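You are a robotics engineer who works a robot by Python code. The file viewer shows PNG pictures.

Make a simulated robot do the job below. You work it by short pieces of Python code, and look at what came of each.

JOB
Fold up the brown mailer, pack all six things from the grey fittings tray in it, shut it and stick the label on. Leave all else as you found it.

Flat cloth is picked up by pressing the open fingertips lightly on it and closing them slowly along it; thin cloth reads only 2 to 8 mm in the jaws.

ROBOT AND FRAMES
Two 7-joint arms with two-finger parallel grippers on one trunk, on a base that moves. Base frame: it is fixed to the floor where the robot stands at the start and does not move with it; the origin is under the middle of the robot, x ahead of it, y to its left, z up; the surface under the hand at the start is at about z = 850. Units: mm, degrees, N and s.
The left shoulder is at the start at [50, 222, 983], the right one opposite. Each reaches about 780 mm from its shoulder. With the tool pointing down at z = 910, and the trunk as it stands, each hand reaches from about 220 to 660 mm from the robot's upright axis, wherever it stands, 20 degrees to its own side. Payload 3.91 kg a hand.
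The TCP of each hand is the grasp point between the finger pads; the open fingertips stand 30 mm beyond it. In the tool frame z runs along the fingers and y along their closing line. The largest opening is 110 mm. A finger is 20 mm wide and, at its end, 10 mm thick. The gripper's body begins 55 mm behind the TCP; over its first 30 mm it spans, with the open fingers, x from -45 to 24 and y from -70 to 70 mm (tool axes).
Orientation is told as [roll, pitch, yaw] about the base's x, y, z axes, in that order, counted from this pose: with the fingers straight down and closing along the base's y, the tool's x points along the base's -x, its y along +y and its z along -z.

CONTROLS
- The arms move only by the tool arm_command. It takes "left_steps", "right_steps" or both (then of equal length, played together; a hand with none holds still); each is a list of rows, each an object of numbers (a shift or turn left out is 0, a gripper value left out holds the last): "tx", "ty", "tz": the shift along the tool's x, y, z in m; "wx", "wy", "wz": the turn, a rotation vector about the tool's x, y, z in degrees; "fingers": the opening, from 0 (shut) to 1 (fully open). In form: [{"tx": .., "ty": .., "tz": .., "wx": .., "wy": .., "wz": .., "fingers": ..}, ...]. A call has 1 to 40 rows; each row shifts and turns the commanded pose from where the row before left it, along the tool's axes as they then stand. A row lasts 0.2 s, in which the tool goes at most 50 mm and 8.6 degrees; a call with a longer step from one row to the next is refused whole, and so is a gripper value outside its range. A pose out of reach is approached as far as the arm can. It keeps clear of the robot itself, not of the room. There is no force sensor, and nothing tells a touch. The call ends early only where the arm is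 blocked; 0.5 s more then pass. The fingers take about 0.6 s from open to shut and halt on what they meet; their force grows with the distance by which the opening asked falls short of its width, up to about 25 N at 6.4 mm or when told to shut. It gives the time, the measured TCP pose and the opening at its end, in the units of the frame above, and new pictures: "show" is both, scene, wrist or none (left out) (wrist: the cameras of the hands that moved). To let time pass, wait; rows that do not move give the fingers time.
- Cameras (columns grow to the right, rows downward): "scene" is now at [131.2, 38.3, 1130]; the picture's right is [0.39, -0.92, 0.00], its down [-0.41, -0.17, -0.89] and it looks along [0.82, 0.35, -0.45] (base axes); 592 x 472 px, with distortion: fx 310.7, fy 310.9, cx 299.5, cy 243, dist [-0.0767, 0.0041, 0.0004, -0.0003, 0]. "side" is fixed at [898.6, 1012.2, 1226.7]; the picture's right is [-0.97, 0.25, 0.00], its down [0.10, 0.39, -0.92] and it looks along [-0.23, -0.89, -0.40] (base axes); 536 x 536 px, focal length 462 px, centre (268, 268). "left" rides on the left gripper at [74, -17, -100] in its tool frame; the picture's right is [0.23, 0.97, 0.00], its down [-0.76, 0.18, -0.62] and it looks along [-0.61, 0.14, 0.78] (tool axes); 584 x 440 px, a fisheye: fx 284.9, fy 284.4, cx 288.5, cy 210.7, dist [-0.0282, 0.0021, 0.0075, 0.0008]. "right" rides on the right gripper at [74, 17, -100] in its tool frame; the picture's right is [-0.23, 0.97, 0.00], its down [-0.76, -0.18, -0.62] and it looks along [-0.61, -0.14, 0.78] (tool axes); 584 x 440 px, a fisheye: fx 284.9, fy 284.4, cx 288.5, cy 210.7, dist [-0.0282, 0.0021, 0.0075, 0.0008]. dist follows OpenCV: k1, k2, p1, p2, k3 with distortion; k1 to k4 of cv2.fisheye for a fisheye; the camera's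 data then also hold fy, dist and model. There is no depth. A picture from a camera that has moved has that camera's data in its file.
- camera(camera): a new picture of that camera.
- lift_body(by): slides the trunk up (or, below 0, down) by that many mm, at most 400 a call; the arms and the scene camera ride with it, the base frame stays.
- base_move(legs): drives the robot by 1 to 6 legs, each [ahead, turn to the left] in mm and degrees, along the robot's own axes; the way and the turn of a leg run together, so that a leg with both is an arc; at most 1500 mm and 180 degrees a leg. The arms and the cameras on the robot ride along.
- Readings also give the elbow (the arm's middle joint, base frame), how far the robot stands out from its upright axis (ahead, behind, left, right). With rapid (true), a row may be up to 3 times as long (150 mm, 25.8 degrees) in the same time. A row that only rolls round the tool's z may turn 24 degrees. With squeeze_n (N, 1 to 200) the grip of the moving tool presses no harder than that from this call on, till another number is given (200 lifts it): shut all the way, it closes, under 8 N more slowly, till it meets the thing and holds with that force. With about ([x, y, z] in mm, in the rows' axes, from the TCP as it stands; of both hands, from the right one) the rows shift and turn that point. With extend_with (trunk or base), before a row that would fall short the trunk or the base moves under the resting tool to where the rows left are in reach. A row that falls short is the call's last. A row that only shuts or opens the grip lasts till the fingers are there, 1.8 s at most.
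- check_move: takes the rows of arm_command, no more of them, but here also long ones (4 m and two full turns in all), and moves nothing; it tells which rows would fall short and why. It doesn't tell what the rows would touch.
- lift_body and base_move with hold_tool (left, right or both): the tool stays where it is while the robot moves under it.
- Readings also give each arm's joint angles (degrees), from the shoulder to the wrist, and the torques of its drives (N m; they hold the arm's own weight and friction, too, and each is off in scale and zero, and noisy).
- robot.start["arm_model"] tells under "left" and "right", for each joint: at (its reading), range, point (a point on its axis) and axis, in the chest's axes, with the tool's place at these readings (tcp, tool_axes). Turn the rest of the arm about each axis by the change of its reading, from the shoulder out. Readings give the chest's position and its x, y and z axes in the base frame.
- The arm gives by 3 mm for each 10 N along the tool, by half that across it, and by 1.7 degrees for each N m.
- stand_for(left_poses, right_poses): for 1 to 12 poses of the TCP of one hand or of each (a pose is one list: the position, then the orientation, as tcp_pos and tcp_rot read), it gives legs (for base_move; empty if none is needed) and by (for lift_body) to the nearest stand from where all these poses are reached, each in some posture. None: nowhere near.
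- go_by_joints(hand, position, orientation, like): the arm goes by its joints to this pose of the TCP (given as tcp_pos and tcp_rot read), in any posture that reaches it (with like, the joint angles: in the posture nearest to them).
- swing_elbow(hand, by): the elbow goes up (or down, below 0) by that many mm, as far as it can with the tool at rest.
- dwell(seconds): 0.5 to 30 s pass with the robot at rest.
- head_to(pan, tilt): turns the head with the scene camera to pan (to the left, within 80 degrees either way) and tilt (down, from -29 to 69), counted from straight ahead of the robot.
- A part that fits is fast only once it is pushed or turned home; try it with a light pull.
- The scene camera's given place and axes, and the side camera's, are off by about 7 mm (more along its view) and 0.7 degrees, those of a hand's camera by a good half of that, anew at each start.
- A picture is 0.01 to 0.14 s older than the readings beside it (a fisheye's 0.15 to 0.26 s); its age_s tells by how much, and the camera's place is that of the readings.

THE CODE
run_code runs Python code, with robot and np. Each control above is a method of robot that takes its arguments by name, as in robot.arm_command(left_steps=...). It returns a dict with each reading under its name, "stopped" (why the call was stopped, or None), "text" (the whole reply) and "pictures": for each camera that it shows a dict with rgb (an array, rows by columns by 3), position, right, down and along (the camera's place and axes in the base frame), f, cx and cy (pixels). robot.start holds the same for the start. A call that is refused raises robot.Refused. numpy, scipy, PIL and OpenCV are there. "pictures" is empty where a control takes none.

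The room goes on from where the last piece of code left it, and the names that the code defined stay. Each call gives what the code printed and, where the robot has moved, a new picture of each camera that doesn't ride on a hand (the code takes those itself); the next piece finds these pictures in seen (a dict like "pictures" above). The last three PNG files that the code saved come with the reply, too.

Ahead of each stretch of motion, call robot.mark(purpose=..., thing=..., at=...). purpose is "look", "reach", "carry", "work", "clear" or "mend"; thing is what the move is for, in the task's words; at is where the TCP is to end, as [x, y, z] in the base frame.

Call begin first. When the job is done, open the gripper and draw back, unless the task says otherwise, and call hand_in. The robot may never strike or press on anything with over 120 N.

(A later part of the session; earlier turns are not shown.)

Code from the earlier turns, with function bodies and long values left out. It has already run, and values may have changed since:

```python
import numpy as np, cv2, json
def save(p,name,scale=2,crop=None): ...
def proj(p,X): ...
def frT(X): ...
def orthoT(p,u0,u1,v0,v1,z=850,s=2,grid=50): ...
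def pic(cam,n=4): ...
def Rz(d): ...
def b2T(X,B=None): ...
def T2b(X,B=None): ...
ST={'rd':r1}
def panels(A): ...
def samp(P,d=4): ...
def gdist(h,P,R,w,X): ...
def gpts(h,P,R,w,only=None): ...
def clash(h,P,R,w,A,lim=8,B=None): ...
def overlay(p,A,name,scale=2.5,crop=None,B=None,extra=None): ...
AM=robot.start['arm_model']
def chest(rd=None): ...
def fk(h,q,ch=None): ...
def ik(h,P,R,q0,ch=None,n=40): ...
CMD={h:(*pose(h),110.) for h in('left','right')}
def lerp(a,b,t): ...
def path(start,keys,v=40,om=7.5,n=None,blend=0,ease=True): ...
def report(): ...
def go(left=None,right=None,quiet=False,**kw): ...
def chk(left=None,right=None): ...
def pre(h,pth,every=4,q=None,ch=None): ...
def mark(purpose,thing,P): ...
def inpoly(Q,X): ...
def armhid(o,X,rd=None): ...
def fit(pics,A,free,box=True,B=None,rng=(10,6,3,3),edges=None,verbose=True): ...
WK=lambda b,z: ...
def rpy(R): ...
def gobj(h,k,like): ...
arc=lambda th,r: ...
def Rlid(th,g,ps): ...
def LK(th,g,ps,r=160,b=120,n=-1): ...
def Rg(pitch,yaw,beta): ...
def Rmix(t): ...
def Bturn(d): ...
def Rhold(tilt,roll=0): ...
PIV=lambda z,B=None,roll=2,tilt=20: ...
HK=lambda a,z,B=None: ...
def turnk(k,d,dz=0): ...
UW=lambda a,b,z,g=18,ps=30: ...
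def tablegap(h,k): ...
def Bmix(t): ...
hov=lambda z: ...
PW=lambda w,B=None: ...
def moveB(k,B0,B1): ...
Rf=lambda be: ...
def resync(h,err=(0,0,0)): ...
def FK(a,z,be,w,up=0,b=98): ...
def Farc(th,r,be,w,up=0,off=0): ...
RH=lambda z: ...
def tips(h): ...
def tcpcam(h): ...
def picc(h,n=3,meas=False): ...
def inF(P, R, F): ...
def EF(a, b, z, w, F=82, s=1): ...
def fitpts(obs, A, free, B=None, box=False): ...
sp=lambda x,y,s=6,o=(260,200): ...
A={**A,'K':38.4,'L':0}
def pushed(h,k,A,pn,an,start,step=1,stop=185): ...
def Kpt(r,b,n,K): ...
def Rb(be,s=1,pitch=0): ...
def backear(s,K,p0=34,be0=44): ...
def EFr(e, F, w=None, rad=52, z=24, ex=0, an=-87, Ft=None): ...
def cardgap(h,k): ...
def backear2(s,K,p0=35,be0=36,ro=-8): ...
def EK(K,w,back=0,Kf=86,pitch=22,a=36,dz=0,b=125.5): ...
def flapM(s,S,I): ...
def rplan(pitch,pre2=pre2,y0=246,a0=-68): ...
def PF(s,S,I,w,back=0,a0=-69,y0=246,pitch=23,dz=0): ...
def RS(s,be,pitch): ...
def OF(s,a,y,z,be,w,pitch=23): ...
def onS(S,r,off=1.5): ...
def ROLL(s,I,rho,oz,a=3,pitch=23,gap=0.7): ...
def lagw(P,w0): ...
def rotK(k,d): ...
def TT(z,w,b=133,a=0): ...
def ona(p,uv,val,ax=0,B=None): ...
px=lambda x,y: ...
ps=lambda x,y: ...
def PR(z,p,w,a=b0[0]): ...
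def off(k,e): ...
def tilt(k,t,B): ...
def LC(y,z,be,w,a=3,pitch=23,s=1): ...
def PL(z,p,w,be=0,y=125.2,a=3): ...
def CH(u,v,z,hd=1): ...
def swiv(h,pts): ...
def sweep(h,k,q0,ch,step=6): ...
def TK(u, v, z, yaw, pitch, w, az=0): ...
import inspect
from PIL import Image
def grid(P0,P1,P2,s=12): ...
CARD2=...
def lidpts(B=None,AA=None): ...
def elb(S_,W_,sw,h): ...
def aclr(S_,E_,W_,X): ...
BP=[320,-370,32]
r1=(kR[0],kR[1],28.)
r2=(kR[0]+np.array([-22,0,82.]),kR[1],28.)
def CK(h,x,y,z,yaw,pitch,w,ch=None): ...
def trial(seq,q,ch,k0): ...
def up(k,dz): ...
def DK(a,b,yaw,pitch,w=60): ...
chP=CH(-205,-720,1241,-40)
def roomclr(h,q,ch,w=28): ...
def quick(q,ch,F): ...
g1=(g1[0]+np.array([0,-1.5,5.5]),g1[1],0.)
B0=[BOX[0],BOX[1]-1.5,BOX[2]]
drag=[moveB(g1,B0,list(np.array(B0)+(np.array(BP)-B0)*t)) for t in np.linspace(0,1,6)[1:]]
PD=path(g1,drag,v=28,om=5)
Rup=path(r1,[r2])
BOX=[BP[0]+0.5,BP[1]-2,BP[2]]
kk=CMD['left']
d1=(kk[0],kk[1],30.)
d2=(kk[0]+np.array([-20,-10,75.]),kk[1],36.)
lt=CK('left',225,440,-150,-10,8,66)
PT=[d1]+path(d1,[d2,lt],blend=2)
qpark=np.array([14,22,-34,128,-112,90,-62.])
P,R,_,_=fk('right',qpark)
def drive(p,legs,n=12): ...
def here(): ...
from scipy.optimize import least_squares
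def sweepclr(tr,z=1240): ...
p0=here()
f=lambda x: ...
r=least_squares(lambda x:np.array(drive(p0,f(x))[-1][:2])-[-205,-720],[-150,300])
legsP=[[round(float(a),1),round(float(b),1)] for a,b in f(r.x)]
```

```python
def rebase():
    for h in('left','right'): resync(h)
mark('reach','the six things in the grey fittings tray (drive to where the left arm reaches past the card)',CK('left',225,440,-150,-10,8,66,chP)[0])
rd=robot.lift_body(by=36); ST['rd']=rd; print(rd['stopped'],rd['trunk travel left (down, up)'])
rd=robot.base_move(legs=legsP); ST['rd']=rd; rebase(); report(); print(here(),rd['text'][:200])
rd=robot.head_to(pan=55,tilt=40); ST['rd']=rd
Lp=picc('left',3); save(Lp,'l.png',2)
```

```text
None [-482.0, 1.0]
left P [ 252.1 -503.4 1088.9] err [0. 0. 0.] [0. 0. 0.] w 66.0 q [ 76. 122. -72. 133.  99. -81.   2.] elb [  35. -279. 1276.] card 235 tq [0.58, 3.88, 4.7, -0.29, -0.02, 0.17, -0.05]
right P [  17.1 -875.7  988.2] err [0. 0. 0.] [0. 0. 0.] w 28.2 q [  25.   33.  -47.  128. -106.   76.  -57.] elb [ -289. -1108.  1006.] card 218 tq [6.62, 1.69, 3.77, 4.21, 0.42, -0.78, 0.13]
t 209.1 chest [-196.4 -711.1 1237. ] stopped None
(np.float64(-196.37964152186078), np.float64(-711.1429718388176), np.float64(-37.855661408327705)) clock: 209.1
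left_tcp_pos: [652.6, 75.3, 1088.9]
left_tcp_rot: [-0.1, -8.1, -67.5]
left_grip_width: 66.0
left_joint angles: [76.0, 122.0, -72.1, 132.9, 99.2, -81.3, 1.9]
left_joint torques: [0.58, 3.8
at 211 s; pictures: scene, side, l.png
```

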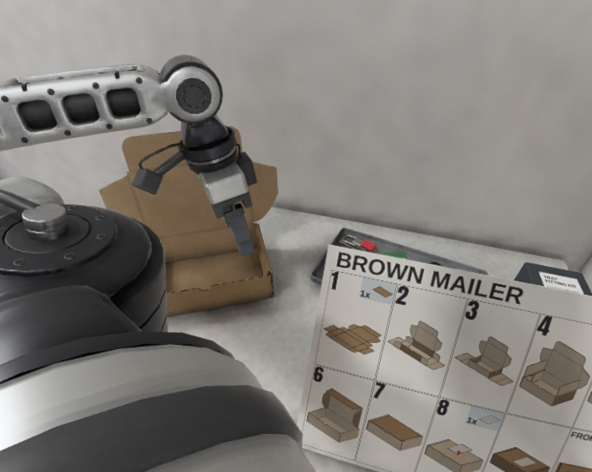

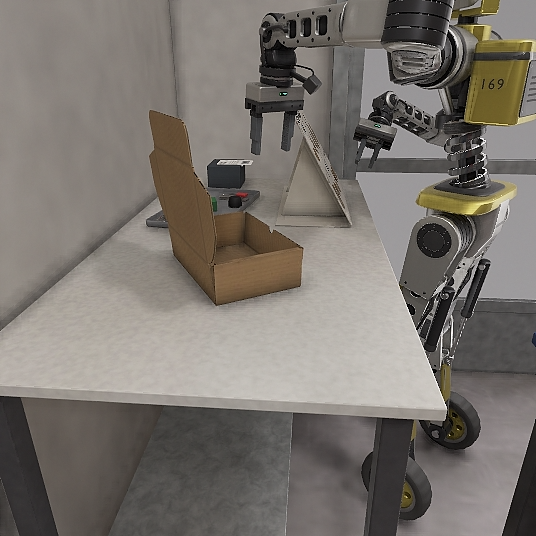

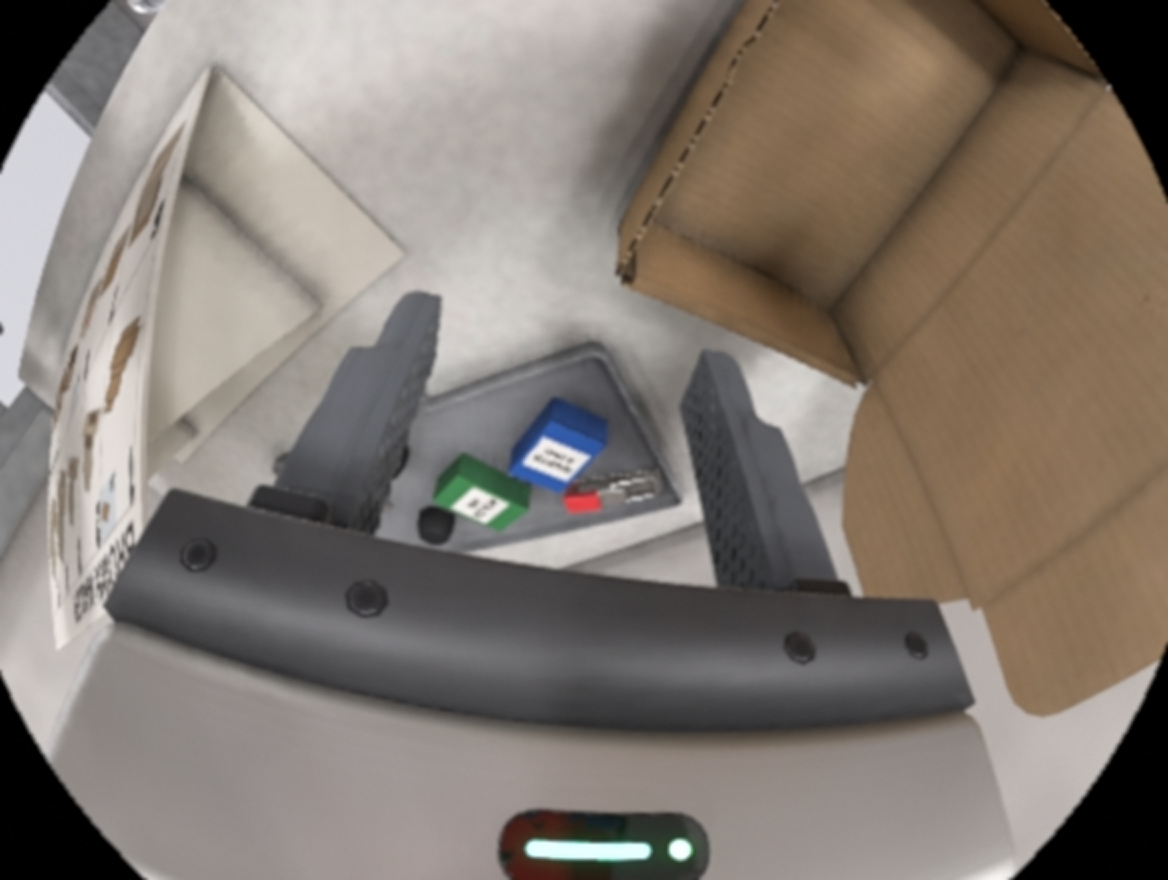

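```python
Lp0=Lp; sd=pic('side',3); Sp=pic('scene',3)
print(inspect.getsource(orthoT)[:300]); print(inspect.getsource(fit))
a=overlay(Lp,A,None,2); b=overlay(sd,A,None,4,(130,90,350,320))
Image.fromarray(a).save('a.png'); Image.fromarray(b).save('b.png')
save(Lp,'c.png',7,(190,160,360,290))
```

```text
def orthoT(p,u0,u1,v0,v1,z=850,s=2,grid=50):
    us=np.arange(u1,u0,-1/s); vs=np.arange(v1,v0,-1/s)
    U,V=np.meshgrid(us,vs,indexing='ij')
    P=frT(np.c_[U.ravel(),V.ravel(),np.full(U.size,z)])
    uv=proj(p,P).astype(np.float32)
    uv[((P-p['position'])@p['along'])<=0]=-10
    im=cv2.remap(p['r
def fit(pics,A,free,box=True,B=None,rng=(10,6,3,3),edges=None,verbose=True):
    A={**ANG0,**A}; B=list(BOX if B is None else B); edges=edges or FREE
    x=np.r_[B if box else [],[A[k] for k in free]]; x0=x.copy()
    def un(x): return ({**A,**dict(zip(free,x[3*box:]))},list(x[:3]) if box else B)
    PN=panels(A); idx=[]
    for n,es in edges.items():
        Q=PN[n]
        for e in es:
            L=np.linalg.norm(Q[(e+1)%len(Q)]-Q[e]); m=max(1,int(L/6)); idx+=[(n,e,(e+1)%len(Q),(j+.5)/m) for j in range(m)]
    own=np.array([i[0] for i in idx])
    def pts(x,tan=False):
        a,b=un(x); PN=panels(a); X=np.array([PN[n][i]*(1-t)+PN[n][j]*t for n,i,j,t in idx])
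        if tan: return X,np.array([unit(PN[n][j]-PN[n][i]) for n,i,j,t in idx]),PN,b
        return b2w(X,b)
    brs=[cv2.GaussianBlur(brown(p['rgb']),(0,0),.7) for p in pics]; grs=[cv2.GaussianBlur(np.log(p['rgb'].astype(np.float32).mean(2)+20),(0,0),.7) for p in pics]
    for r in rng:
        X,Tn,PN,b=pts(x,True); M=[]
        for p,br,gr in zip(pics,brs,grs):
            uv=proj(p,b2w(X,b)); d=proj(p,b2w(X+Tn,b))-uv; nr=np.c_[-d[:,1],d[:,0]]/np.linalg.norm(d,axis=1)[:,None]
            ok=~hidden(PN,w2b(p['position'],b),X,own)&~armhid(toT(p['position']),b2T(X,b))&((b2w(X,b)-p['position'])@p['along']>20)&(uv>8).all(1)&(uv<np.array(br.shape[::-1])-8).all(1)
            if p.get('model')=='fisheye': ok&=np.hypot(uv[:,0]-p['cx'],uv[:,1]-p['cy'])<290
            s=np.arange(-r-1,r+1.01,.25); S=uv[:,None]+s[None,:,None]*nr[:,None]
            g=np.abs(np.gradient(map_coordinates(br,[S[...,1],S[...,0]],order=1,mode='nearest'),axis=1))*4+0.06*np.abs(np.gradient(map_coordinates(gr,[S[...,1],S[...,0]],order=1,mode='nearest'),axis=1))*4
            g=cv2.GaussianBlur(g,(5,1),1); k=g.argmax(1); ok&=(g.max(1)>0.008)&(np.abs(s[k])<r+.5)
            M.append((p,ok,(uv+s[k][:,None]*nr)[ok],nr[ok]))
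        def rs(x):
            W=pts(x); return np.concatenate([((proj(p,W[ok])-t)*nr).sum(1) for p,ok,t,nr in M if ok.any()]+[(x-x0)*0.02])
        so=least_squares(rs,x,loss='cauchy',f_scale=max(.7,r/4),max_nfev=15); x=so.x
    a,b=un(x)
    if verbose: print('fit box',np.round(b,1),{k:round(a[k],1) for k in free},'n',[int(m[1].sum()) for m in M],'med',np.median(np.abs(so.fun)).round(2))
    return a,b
at 211 s; pictures: a.png, b.png, c.png
```

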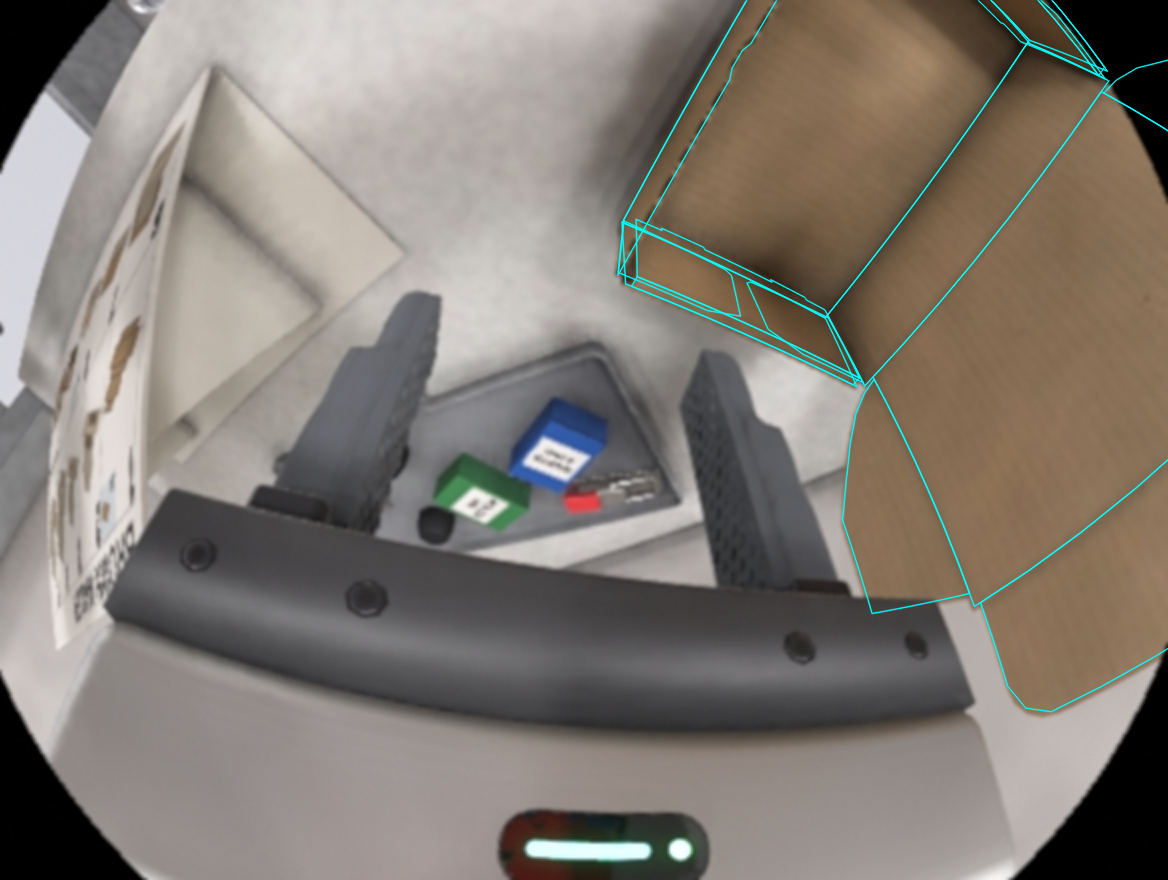

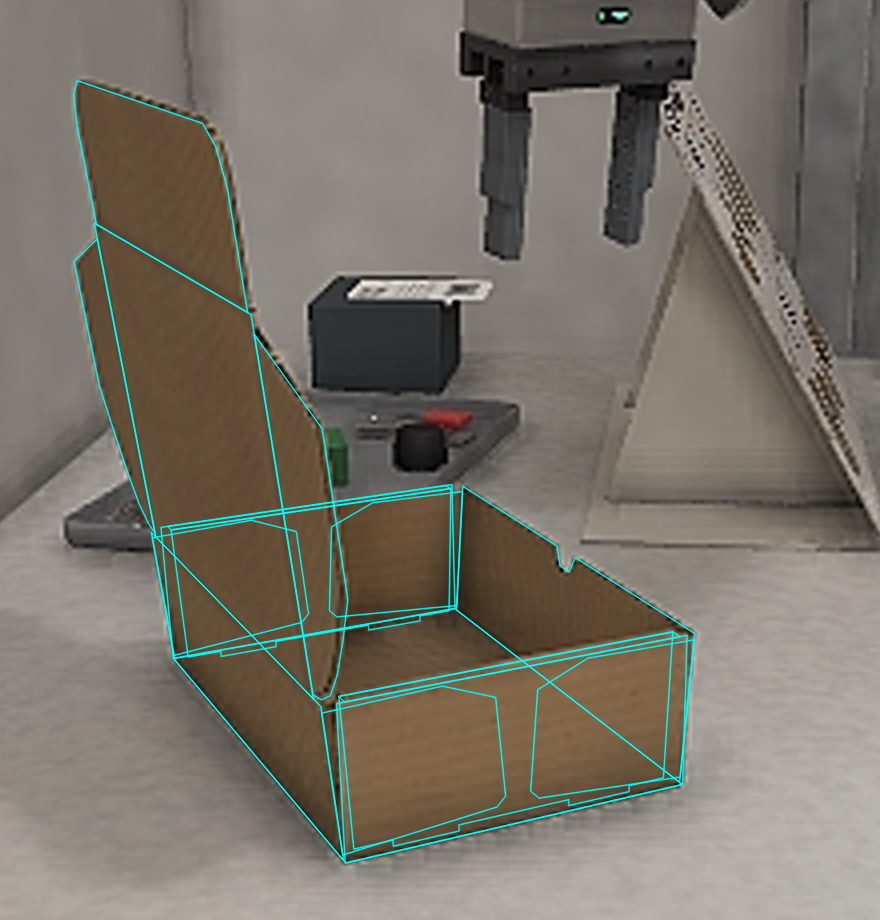

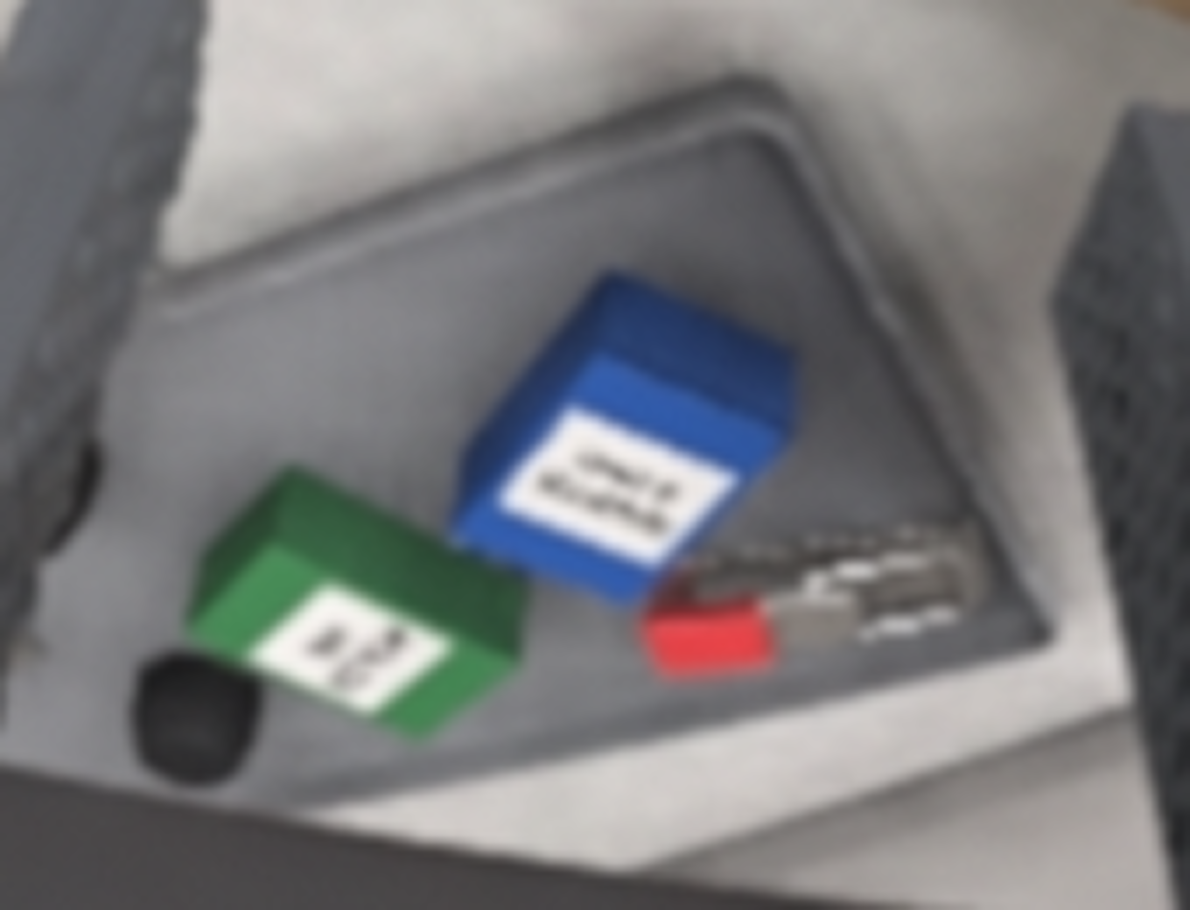

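```python
def cuv(pts,crop,s): return (np.array(pts,float)+.5)/s-.5+np.array(crop[:2])
def cuboid(x,z0=853.5):
    u,v,yaw,l,w,h=x; return {(i,j,k):np.array([u,v,z0])+Rz(yaw)@np.array([i*l/2,j*w/2,k*h]) for i in(-1,1) for j in(-1,1) for k in(0,1)}
def fitcub(obs,x0,z0=853.5):
    def rs(x):
        C=cuboid(x,z0); return np.concatenate([proj(p,frT(C[c]))[0]-uv for p,c,uv in obs])
    r=least_squares(rs,x0); print(r.x.round(1),np.abs(r.fun).max().round(2)); return r.x
cr=(190,160); U=lambda p:cuv(p,cr,7)
# blue: local x along long axis (pointing to -v), local y to the left of it (+u)
ob=[(Lp0,(-1,-1,0),U((615,265))),(Lp0,(-1,1,0),U((798,350))),(Lp0,(1,-1,0),U((462,462))),(Lp0,(-1,-1,1),U((597,350))),(Lp0,(-1,1,1),U((793,440))),(Lp0,(1,1,1),U((625,607))),(Lp0,(1,-1,1),U((450,533)))]
xb=fitcub(ob,[448,-670,-70,70,46,30])
og=[(Lp0,(-1,1,0),U((293,462))),(Lp0,(1,1,0),U((530,570))),(Lp0,(-1,-1,0),U((205,555))),(Lp0,(-1,1,1),U((275,543))),(Lp0,(1,1,1),U((520,660))),(Lp0,(1,-1,1),U((422,742))),(Lp0,(-1,-1,1),U((187,630)))]
xg=fitcub(og,[462,-772,18,70,50,32])
im=orthoT(Lp0,320,620,-950,-570,z=868,s=3); Image.fromarray(im).save('a.png')
```

```text
[ 452.8 -672.7  -65.9   76.9   49.2   25.9] 0.77
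[ 466.3 -768.5   17.8   72.8   51.    27.4] 0.66
at 211 s; pictures: a.png
```

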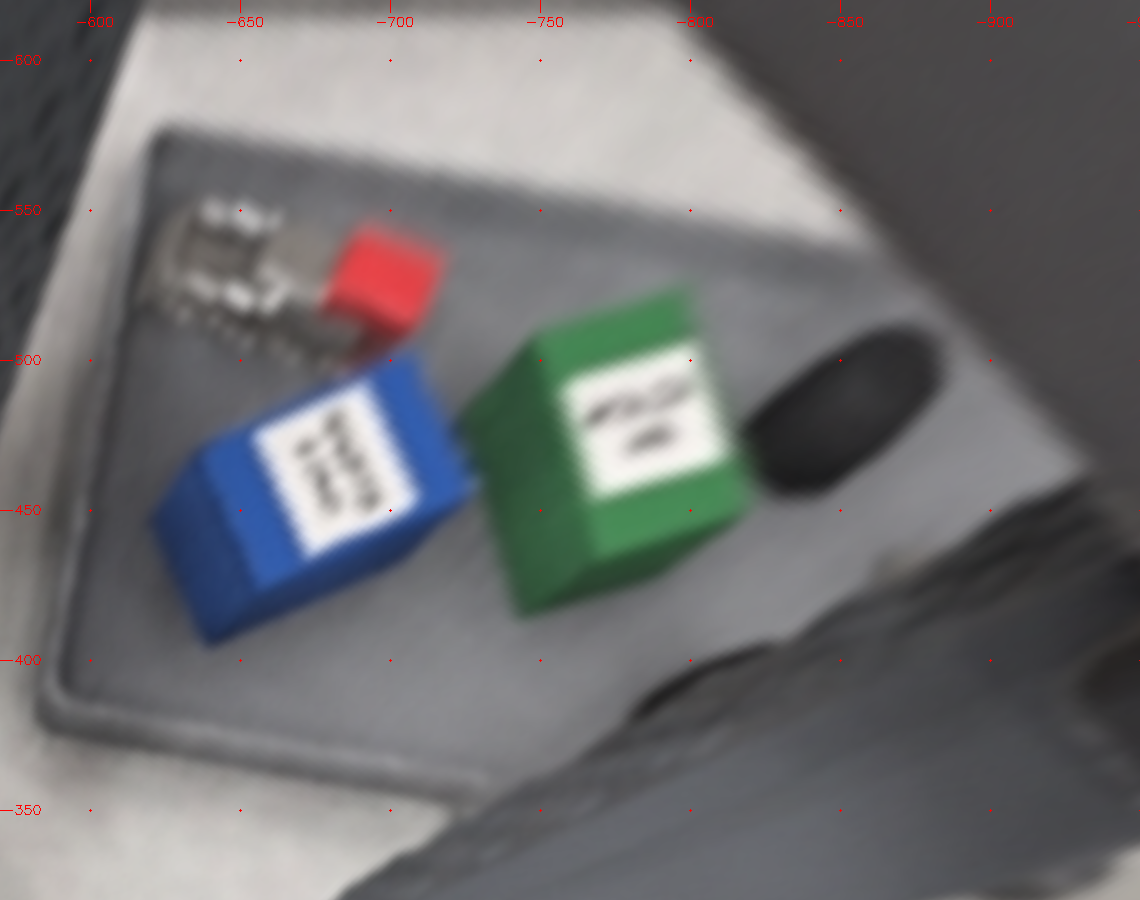

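```python
LP=lidpts()
WALLS=np.vstack([b2T(samp(panels(A)[n])) for n in('F','Sl','Sr','Il','Ir')])[::2]
def prev(P_,h='left',q=None,lab=''):
    q=ST['rd'][h+'_joint angles'] if q is None else q; mc=ml=mm=gc=gl=gw=999; me=0; rg=np.array(AM[h]['range'])
    for k in P_:
        q,e,pts=ik(h,k[0],k[1],q); me=max(me,e); mc=min(mc,aclr(pts[1],pts[3],pts[5],CARD2)); ml=min(ml,aclr(pts[1],pts[3],pts[5],LP)); mm=min(mm,np.minimum(q-rg[:,0],rg[:,1]-q).min())
        gc=min(gc,min(gdist(h,*k,CARD2).values())); gl=min(gl,min(gdist(h,*k,LP).values())); gw=min(gw,min(gdist(h,*k,WALLS).values()))
    print(lab,'rows',len(P_),'e',round(me,1),'arm-card',round(mc),'arm-lid',round(ml),'grip-card',round(gc),'grip-lid',round(gl),'grip-walls',round(gw),'marg',round(mm),'sw',round(swiv(h,pts)),q.round()); return q
def sw_(h='left'): return round(swiv(h,fk(h,ST['rd'][h+'_joint angles'])[2]))
kb=TK(452.8,-672.7,859,-66,12,68,-66); hb=up(kb,62)
P_=path(CMD['left'],[(np.array([420,-640,1020.]),kb[1],68),hb],v=45,blend=2); prev(P_); print(chk(left=P_))
mark('reach','blue box of rivets in the fittings tray',kb[0]); go(left=P_); print('sw',sw_())
robot.dwell(seconds=0.5) if False else None
Lp1=picc('left',3); save(Lp1,'l.png',2)
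```

```text
rows 8 e 0.0 arm-card 147 arm-lid 142 grip-card 67 grip-lid 103 grip-walls 107 marg 13 sw 2 [ 66.  69. -77.  82.  86. -68. -16.]
every row is in reach
left P [ 451.  -665.   950.6] err [0.8 2.  0.3] [0.1 0.3 0.1] w 67.1 q [ 68.  69. -79.  82.  87. -68. -16.] elb [ 240. -425. 1192.] card 186 tq [10.62, 6.13, 6.04, 0.92, 0.1, 0.09, 0.0]
right P [  17.8 -877.7  987.8] err [ 0.7 -2.  -0.4] [ 0.  -0.  -0.1] w 28.2 q [  25.   33.  -46.  129. -106.   76.  -56.] elb [ -283. -1110.  1006.] card 216 tq [7.06, 1.39, 3.7, 4.02, 0.53, -0.7, 0.09]
t 213.8 chest [-194.4 -711.4 1233.6] stopped None
sw 2
at 214 s; pictures: scene, side, l.png
```

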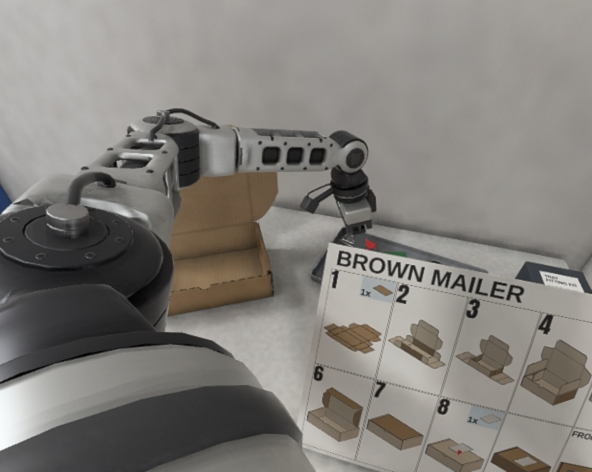

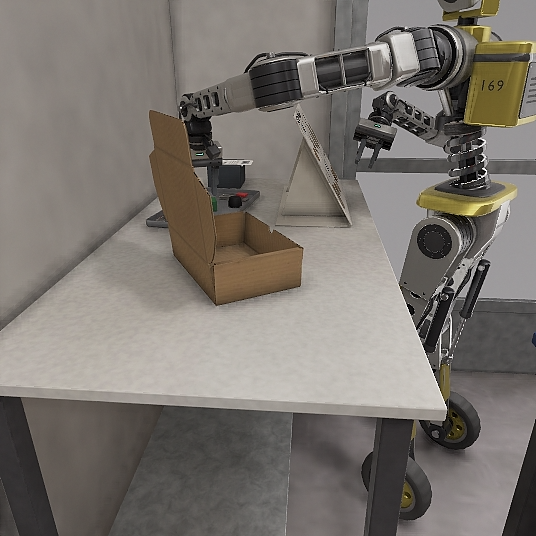

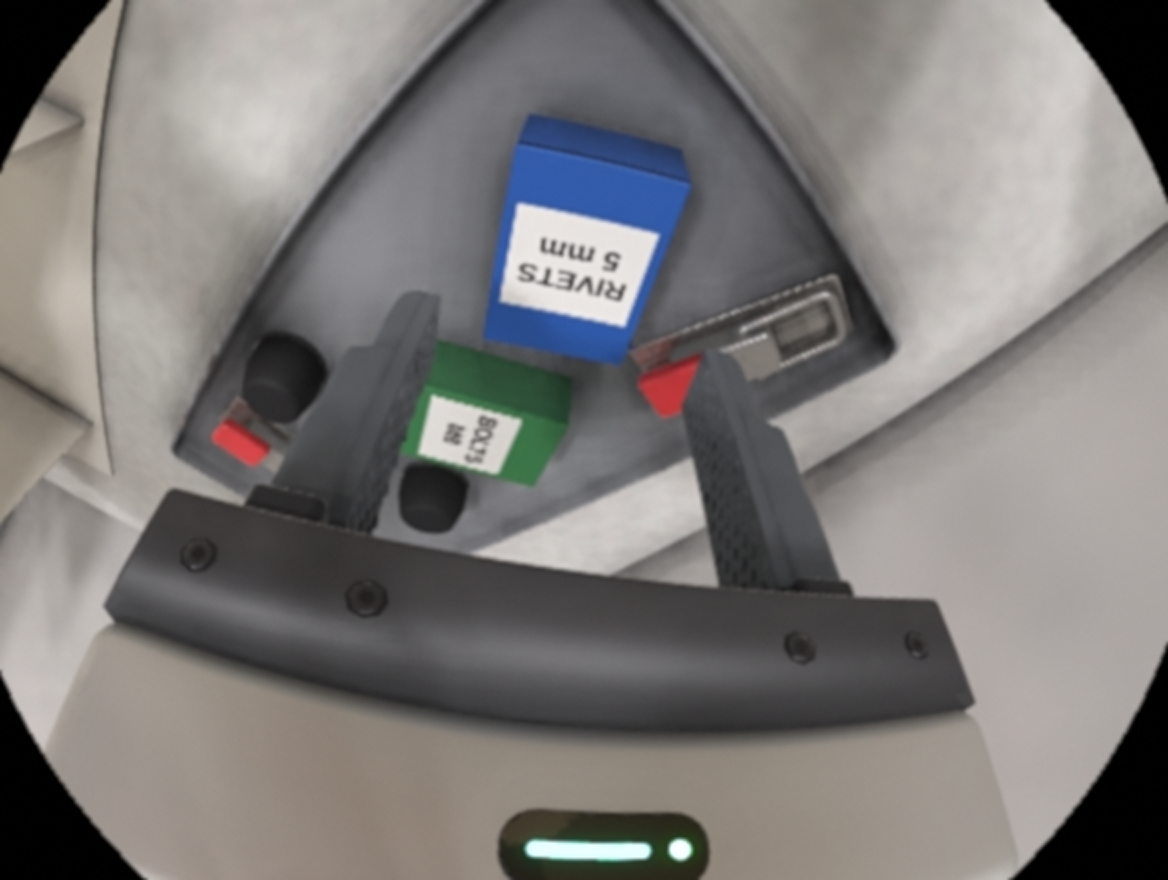

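```python
U2=lambda p:cuv(p,(0,0),2)
ob2=ob+[(Lp1,(-1,-1,0),U2((530,115))),(Lp1,(-1,1,0),U2((682,150))),(Lp1,(-1,-1,1),U2((518,141))),(Lp1,(-1,1,1),U2((691,184))),(Lp1,(1,1,1),U2((621,363))),(Lp1,(1,-1,1),U2((484,340)))]
def fitcub2(obs,x0):
    def rs(x):
        C=cuboid(x[:6],x[6]); return np.concatenate([proj(p,frT(C[c]))[0]-uv for p,c,uv in obs])
    r=least_squares(rs,x0); print(r.x.round(1),np.abs(r.fun).max().round(2)); return r.x
xb=fitcub2(ob2,list(xb)+[853.5])
og2=og+[(Lp1,(-1,1,0),U2((439,341))),(Lp1,(1,1,0),U2((572,379))),(Lp1,(1,1,1),U2((558,422))),(Lp1,(1,-1,1),U2((531,486))),(Lp1,(-1,-1,1),U2((401,455)))]
xg=fitcub2(og2,list(xg)+[853.5])
im=orthoT(Lp1,320,600,-960,-590,z=856,s=3); Image.fromarray(im).save('a.png')
save(Lp1,'b.png',7,(300,120,460,230)); save(Lp1,'c.png',7,(80,150,250,280))
```

```text
[ 453.5 -673.3  -66.    77.    50.4   25.8  853. ] 0.98
[ 480.  -787.3   16.8   68.6   54.7   29.3  837.4] 4.09
at 214 s; pictures: a.png, b.png, c.png
```

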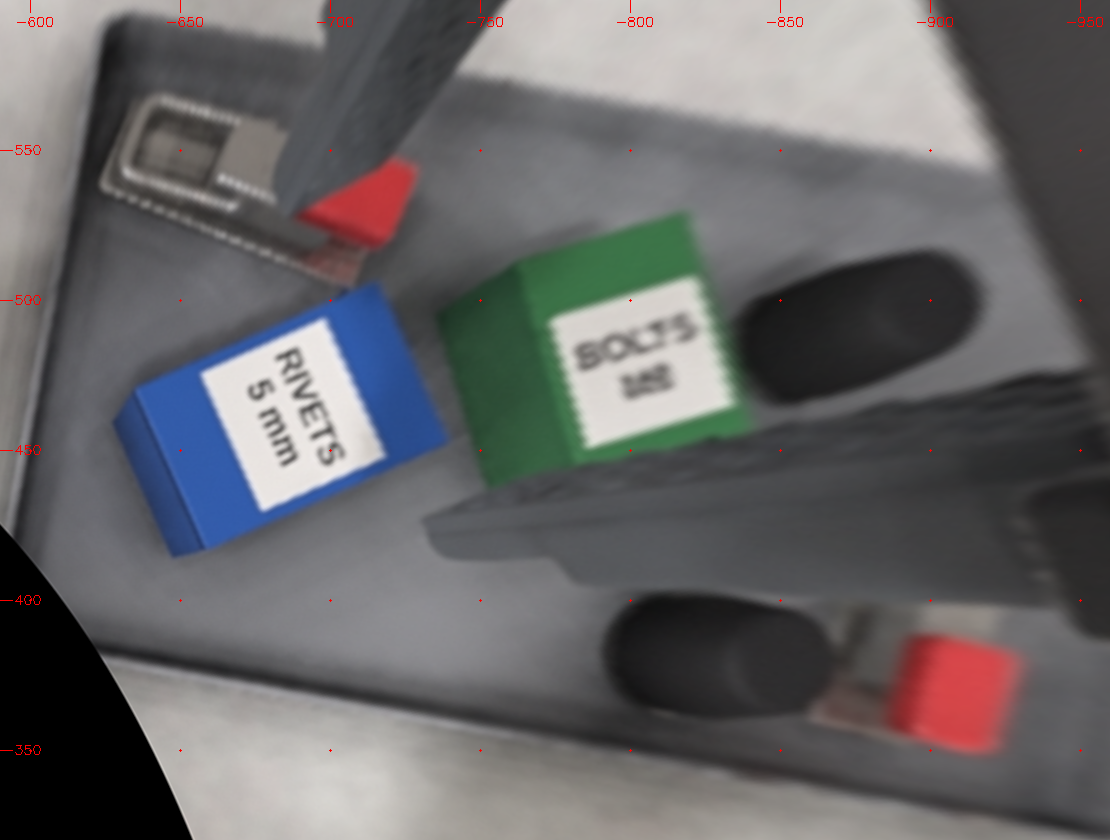

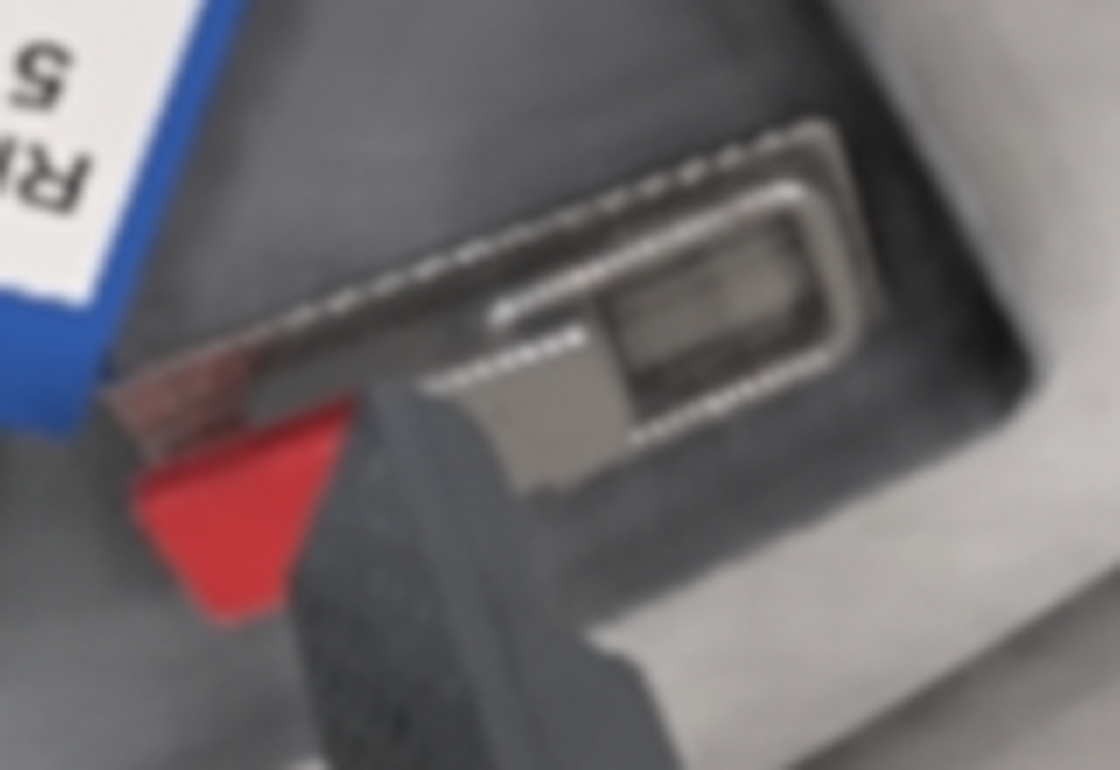

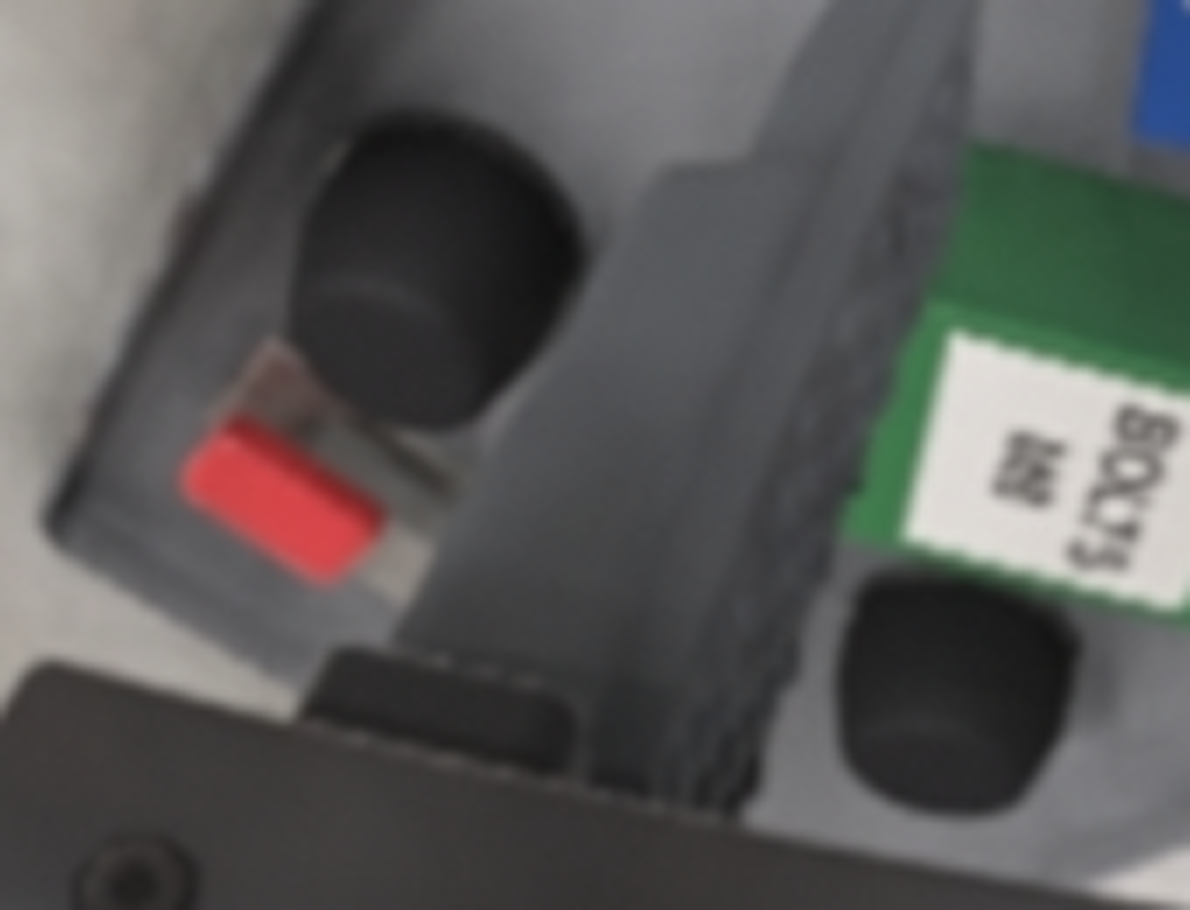

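```python
xg=fitcub([o for o in og2 if not(o[0] is Lp1 and o[1] in[(-1,1,0),(-1,-1,1)])],xg[:6],853.)
kb=TK(453.0,-674.3,859,-66,12,66,-66)
P_=path(CMD['left'],[kb],v=30); 
go(left=P_+[kb,(kb[0],kb[1],0.)])
```

```text
[ 467.6 -771.5   16.6   72.3   49.7   27.1] 3.24
left P [ 451.  -668.9  888.3] err [ 0.5 -0.3 -0. ] [0.1 0.3 0.1] w 49.4 q [ 61.  65. -80.  76.  86. -60. -18.] elb [ 242. -439. 1169.] card 176 tq [10.46, 6.97, 5.54, 0.69, 0.08, 0.11, -0.01]
right P [  17.7 -877.7  987.8] err [ 0.6 -2.  -0.4] [ 0.  -0.  -0.1] w 28.2 q [  25.   33.  -46.  129. -106.   76.  -56.] elb [ -283. -1110.  1006.] card 216 tq [7.24, 1.43, 3.69, 3.94, 0.53, -0.72, 0.1]
t 215.9 chest [-194.4 -711.4 1233.6] stopped None
at 216 s; pictures: scene, side
```

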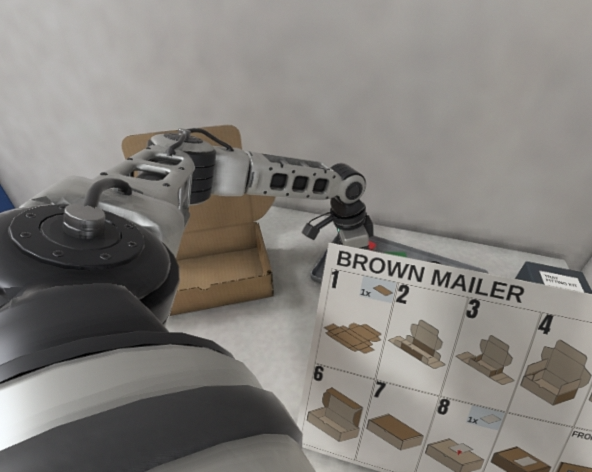

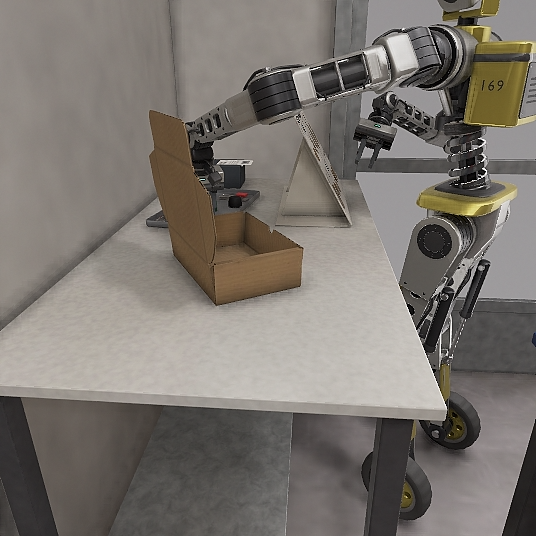

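```python
def DK(a,b,z,yaw,pitch,w,az=None):
    az=yaw if az is None else az
    T_=b2T(np.array([a,b,z],float)); return TK(T_[0],T_[1],T_[2],yaw+BOX[2],pitch,w,az+BOX[2])
def atz(k,z,du=0,dv=0): return (np.array([k[0][0]+du,k[0][1]+dv,z]),k[1],k[2])
def wk(k,w): return (k[0],k[1],float(w))
def via(k0,k1,t,P): return (np.array(P,float),lerp(k0,k1,t)[1],k0[2])
def carry(k0,kd,mid=(385,-545,1003),v=45,t=.5):
    k0=wk(k0,0); kd=wk(kd,0)
    ks=[up(k0,45),via(k0,kd,.1,(k0[0][0]-8,k0[0][1]+15,990)),via(k0,kd,t,mid),atz(kd,995,-8,-8),up(kd,50),up(kd,12)]
    P_=path(k0,ks,v=v,om=8,blend=2)
    return P_+[up(kd,3),kd]
dblue=DK(34,67,8.5,0,12,0)
P_=carry(CMD['left'],dblue); prev(P_); print(chk(left=P_))
for k in P_: print(T2b(k[0]+30*k[1][:,2]).round(),end=' ')
```

```text
rows 19 e 0.0 arm-card 142 arm-lid 64 grip-card 120 grip-lid 31 grip-walls 12 marg 22 sw 41 [  64.  115. -110.   98.   83.  -38.   59.]
every row is in reach
[ -48. -327.   30.] [ -47. -321.   72.] [ -45. -305.  101.] [ -43. -284.  111.] [ -40. -261.  116.] [ -38. -237.  118.] [ -34. -210.  120.] [ -29. -180.  121.] [ -23. -148.  121.] [ -16. -113.  121.] [ -8. -76. 120.] [  1. -38. 119.] [ 10.   0. 115.] [ 19.  39. 108.] [29. 66. 83.] [34. 67. 42.] [34. 67. 20.] [34. 67. 12.] [34. 67.  8.]
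at 216 s; pictures: scene, side
```

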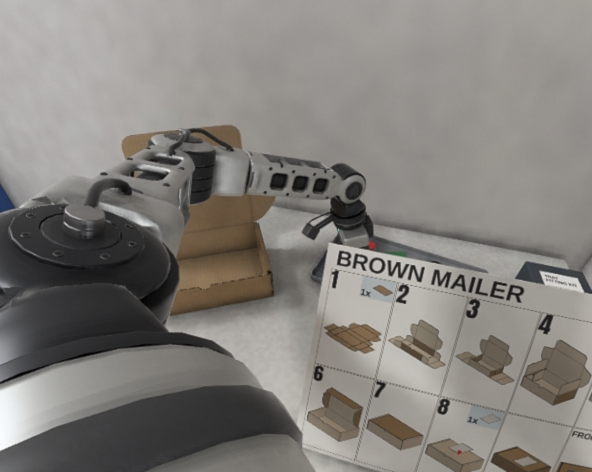

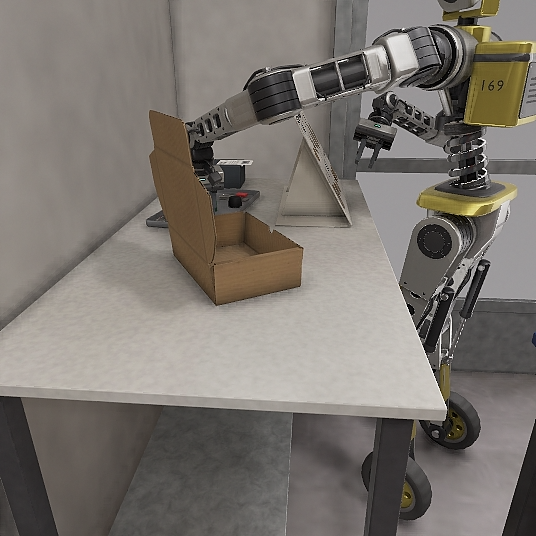

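```python
mark('carry','blue box of rivets, into the mailer',dblue[0]); go(left=P_); print('sw',sw_())
Lp=picc('left',2); Image.fromarray(overlay(Lp,A,None,2)).save('l.png')
```

```text
left P [ 308.5 -300.5  889.9] err [-0.1  0.   2.1] [ 0.4  0.3 -0.1] w 49.4 q [  67.  115. -112.   98.   81.  -39.   58.] elb [  72. -284. 1276.] card 272 tq [-0.72, 7.34, 4.73, -0.83, -0.14, 0.02, 0.01]
right P [  17.8 -877.7  987.7] err [ 0.7 -2.  -0.5] [ 0.  -0.  -0.1] w 28.2 q [  25.   33.  -47.  128. -106.   76.  -57.] elb [ -287. -1110.  1008.] card 216 tq [7.32, 1.51, 4.02, 4.32, 0.52, -0.69, 0.07]
t 220.2 chest [-194.4 -712.  1237. ] stopped None
sw 39
at 220 s; pictures: scene, side, l.png
```

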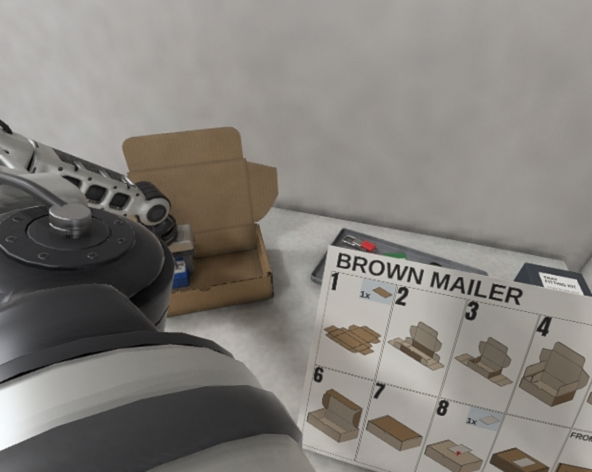

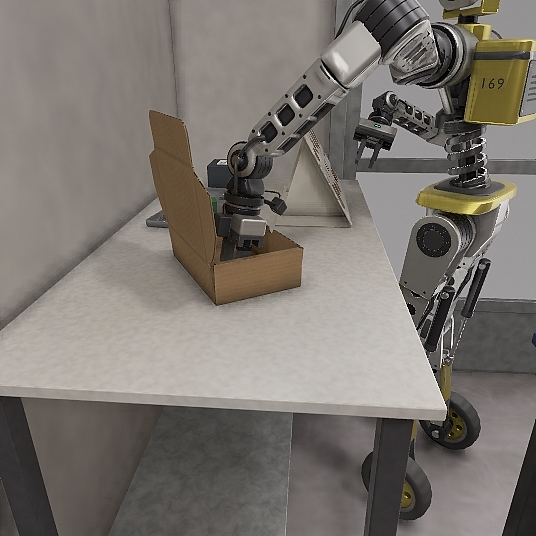

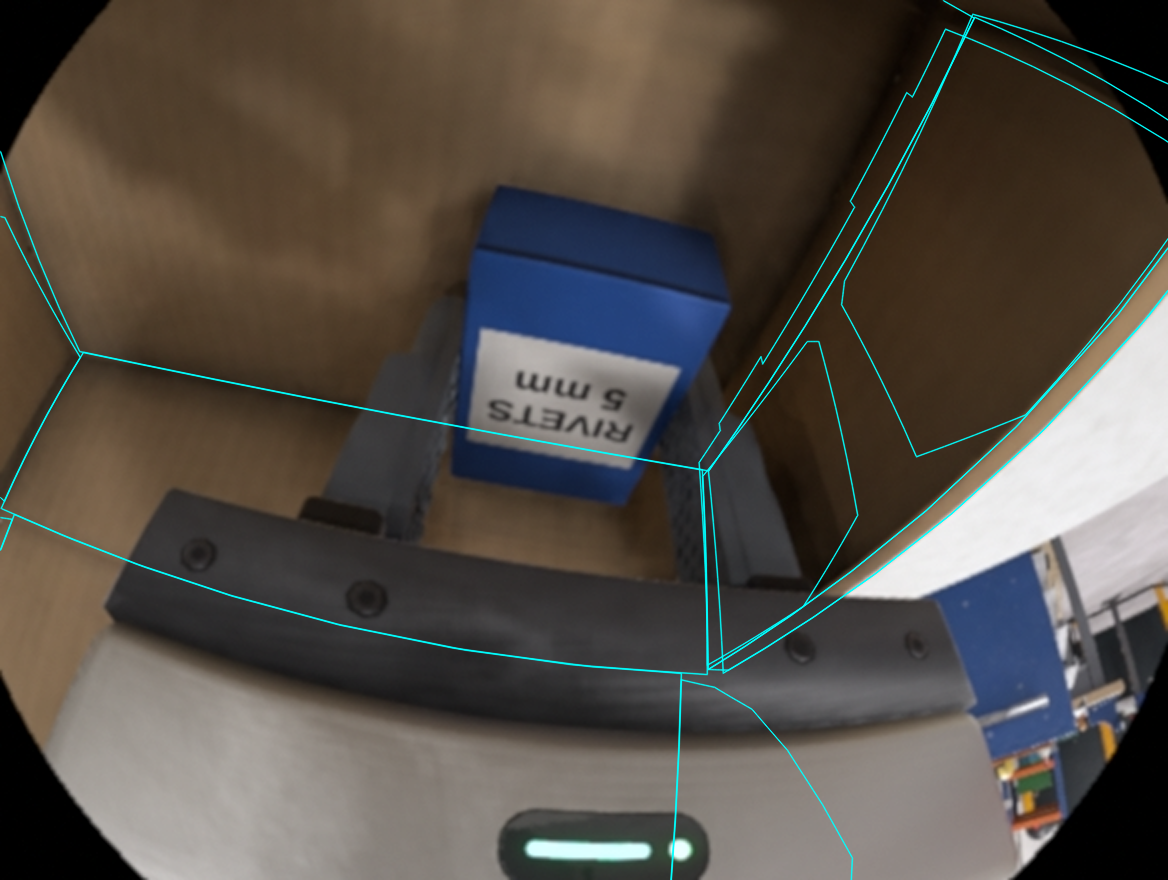

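```python
def fetch(k0,wopen,kp,dz=55,mid=(385,-545,1003),v=46,t=.5):
    k1=wk(k0,wopen)
    ks=[up(k1,55),atz(k1,990,-6,-6),wk(via(k1,kp,t,mid),kp[2]),atz(kp,max(985,kp[0][2]+dz+20),-6,14),up(kp,dz)]
    return [k1]+path(k1,ks,v=v,om=8,blend=2)
kg=TK(466.8,-770,858.5,17,10,68,17)
P_=fetch(CMD['left'],60,kg,mid=(375,-545,1005)); q=prev(P_); prev(path(P_[-1],[kg]),q=q); print(chk(left=P_))
mark('reach','green box of bolts in the fittings tray',kg[0]); go(left=P_); print('sw',sw_())
Lp2=picc('left',3); save(Lp2,'l.png',2)
```

```text
rows 16 e 0.0 arm-card 79 arm-lid 64 grip-card 60 grip-lid 31 grip-walls 7 marg 22 sw -6 [ 71.  45. -78.  68.  69. -81.  78.]
 rows 2 e 0.0 arm-card 62 arm-lid 196 grip-card 113 grip-lid 218 grip-walls 208 marg 37 sw -4 [ 66.  42. -79.  62.  67. -75.  77.]
every row is in reach
left P [ 462.6 -771.1  942. ] err [ 0.8  0.4 -1. ] [0.  0.2 0.3] w 67.5 q [ 70.  45. -76.  68.  68. -82.  78.] elb [ 270. -542. 1163.] card 118 tq [13.51, 3.92, 5.06, 1.33, -0.3, 0.11, 0.0]
right P [  17.9 -877.7  987.9] err [ 0.8 -1.9 -0.3] [0. 0. 0.] w 28.2 q [  25.   33.  -47.  128. -106.   76.  -56.] elb [ -288. -1109.  1010.] card 217 tq [6.58, 1.16, 3.76, 3.81, 0.54, -0.73, 0.06]
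t 224.0 chest [-194.3 -711.  1236.6] stopped None
sw -7
at 224 s; pictures: scene, side, l.png
```

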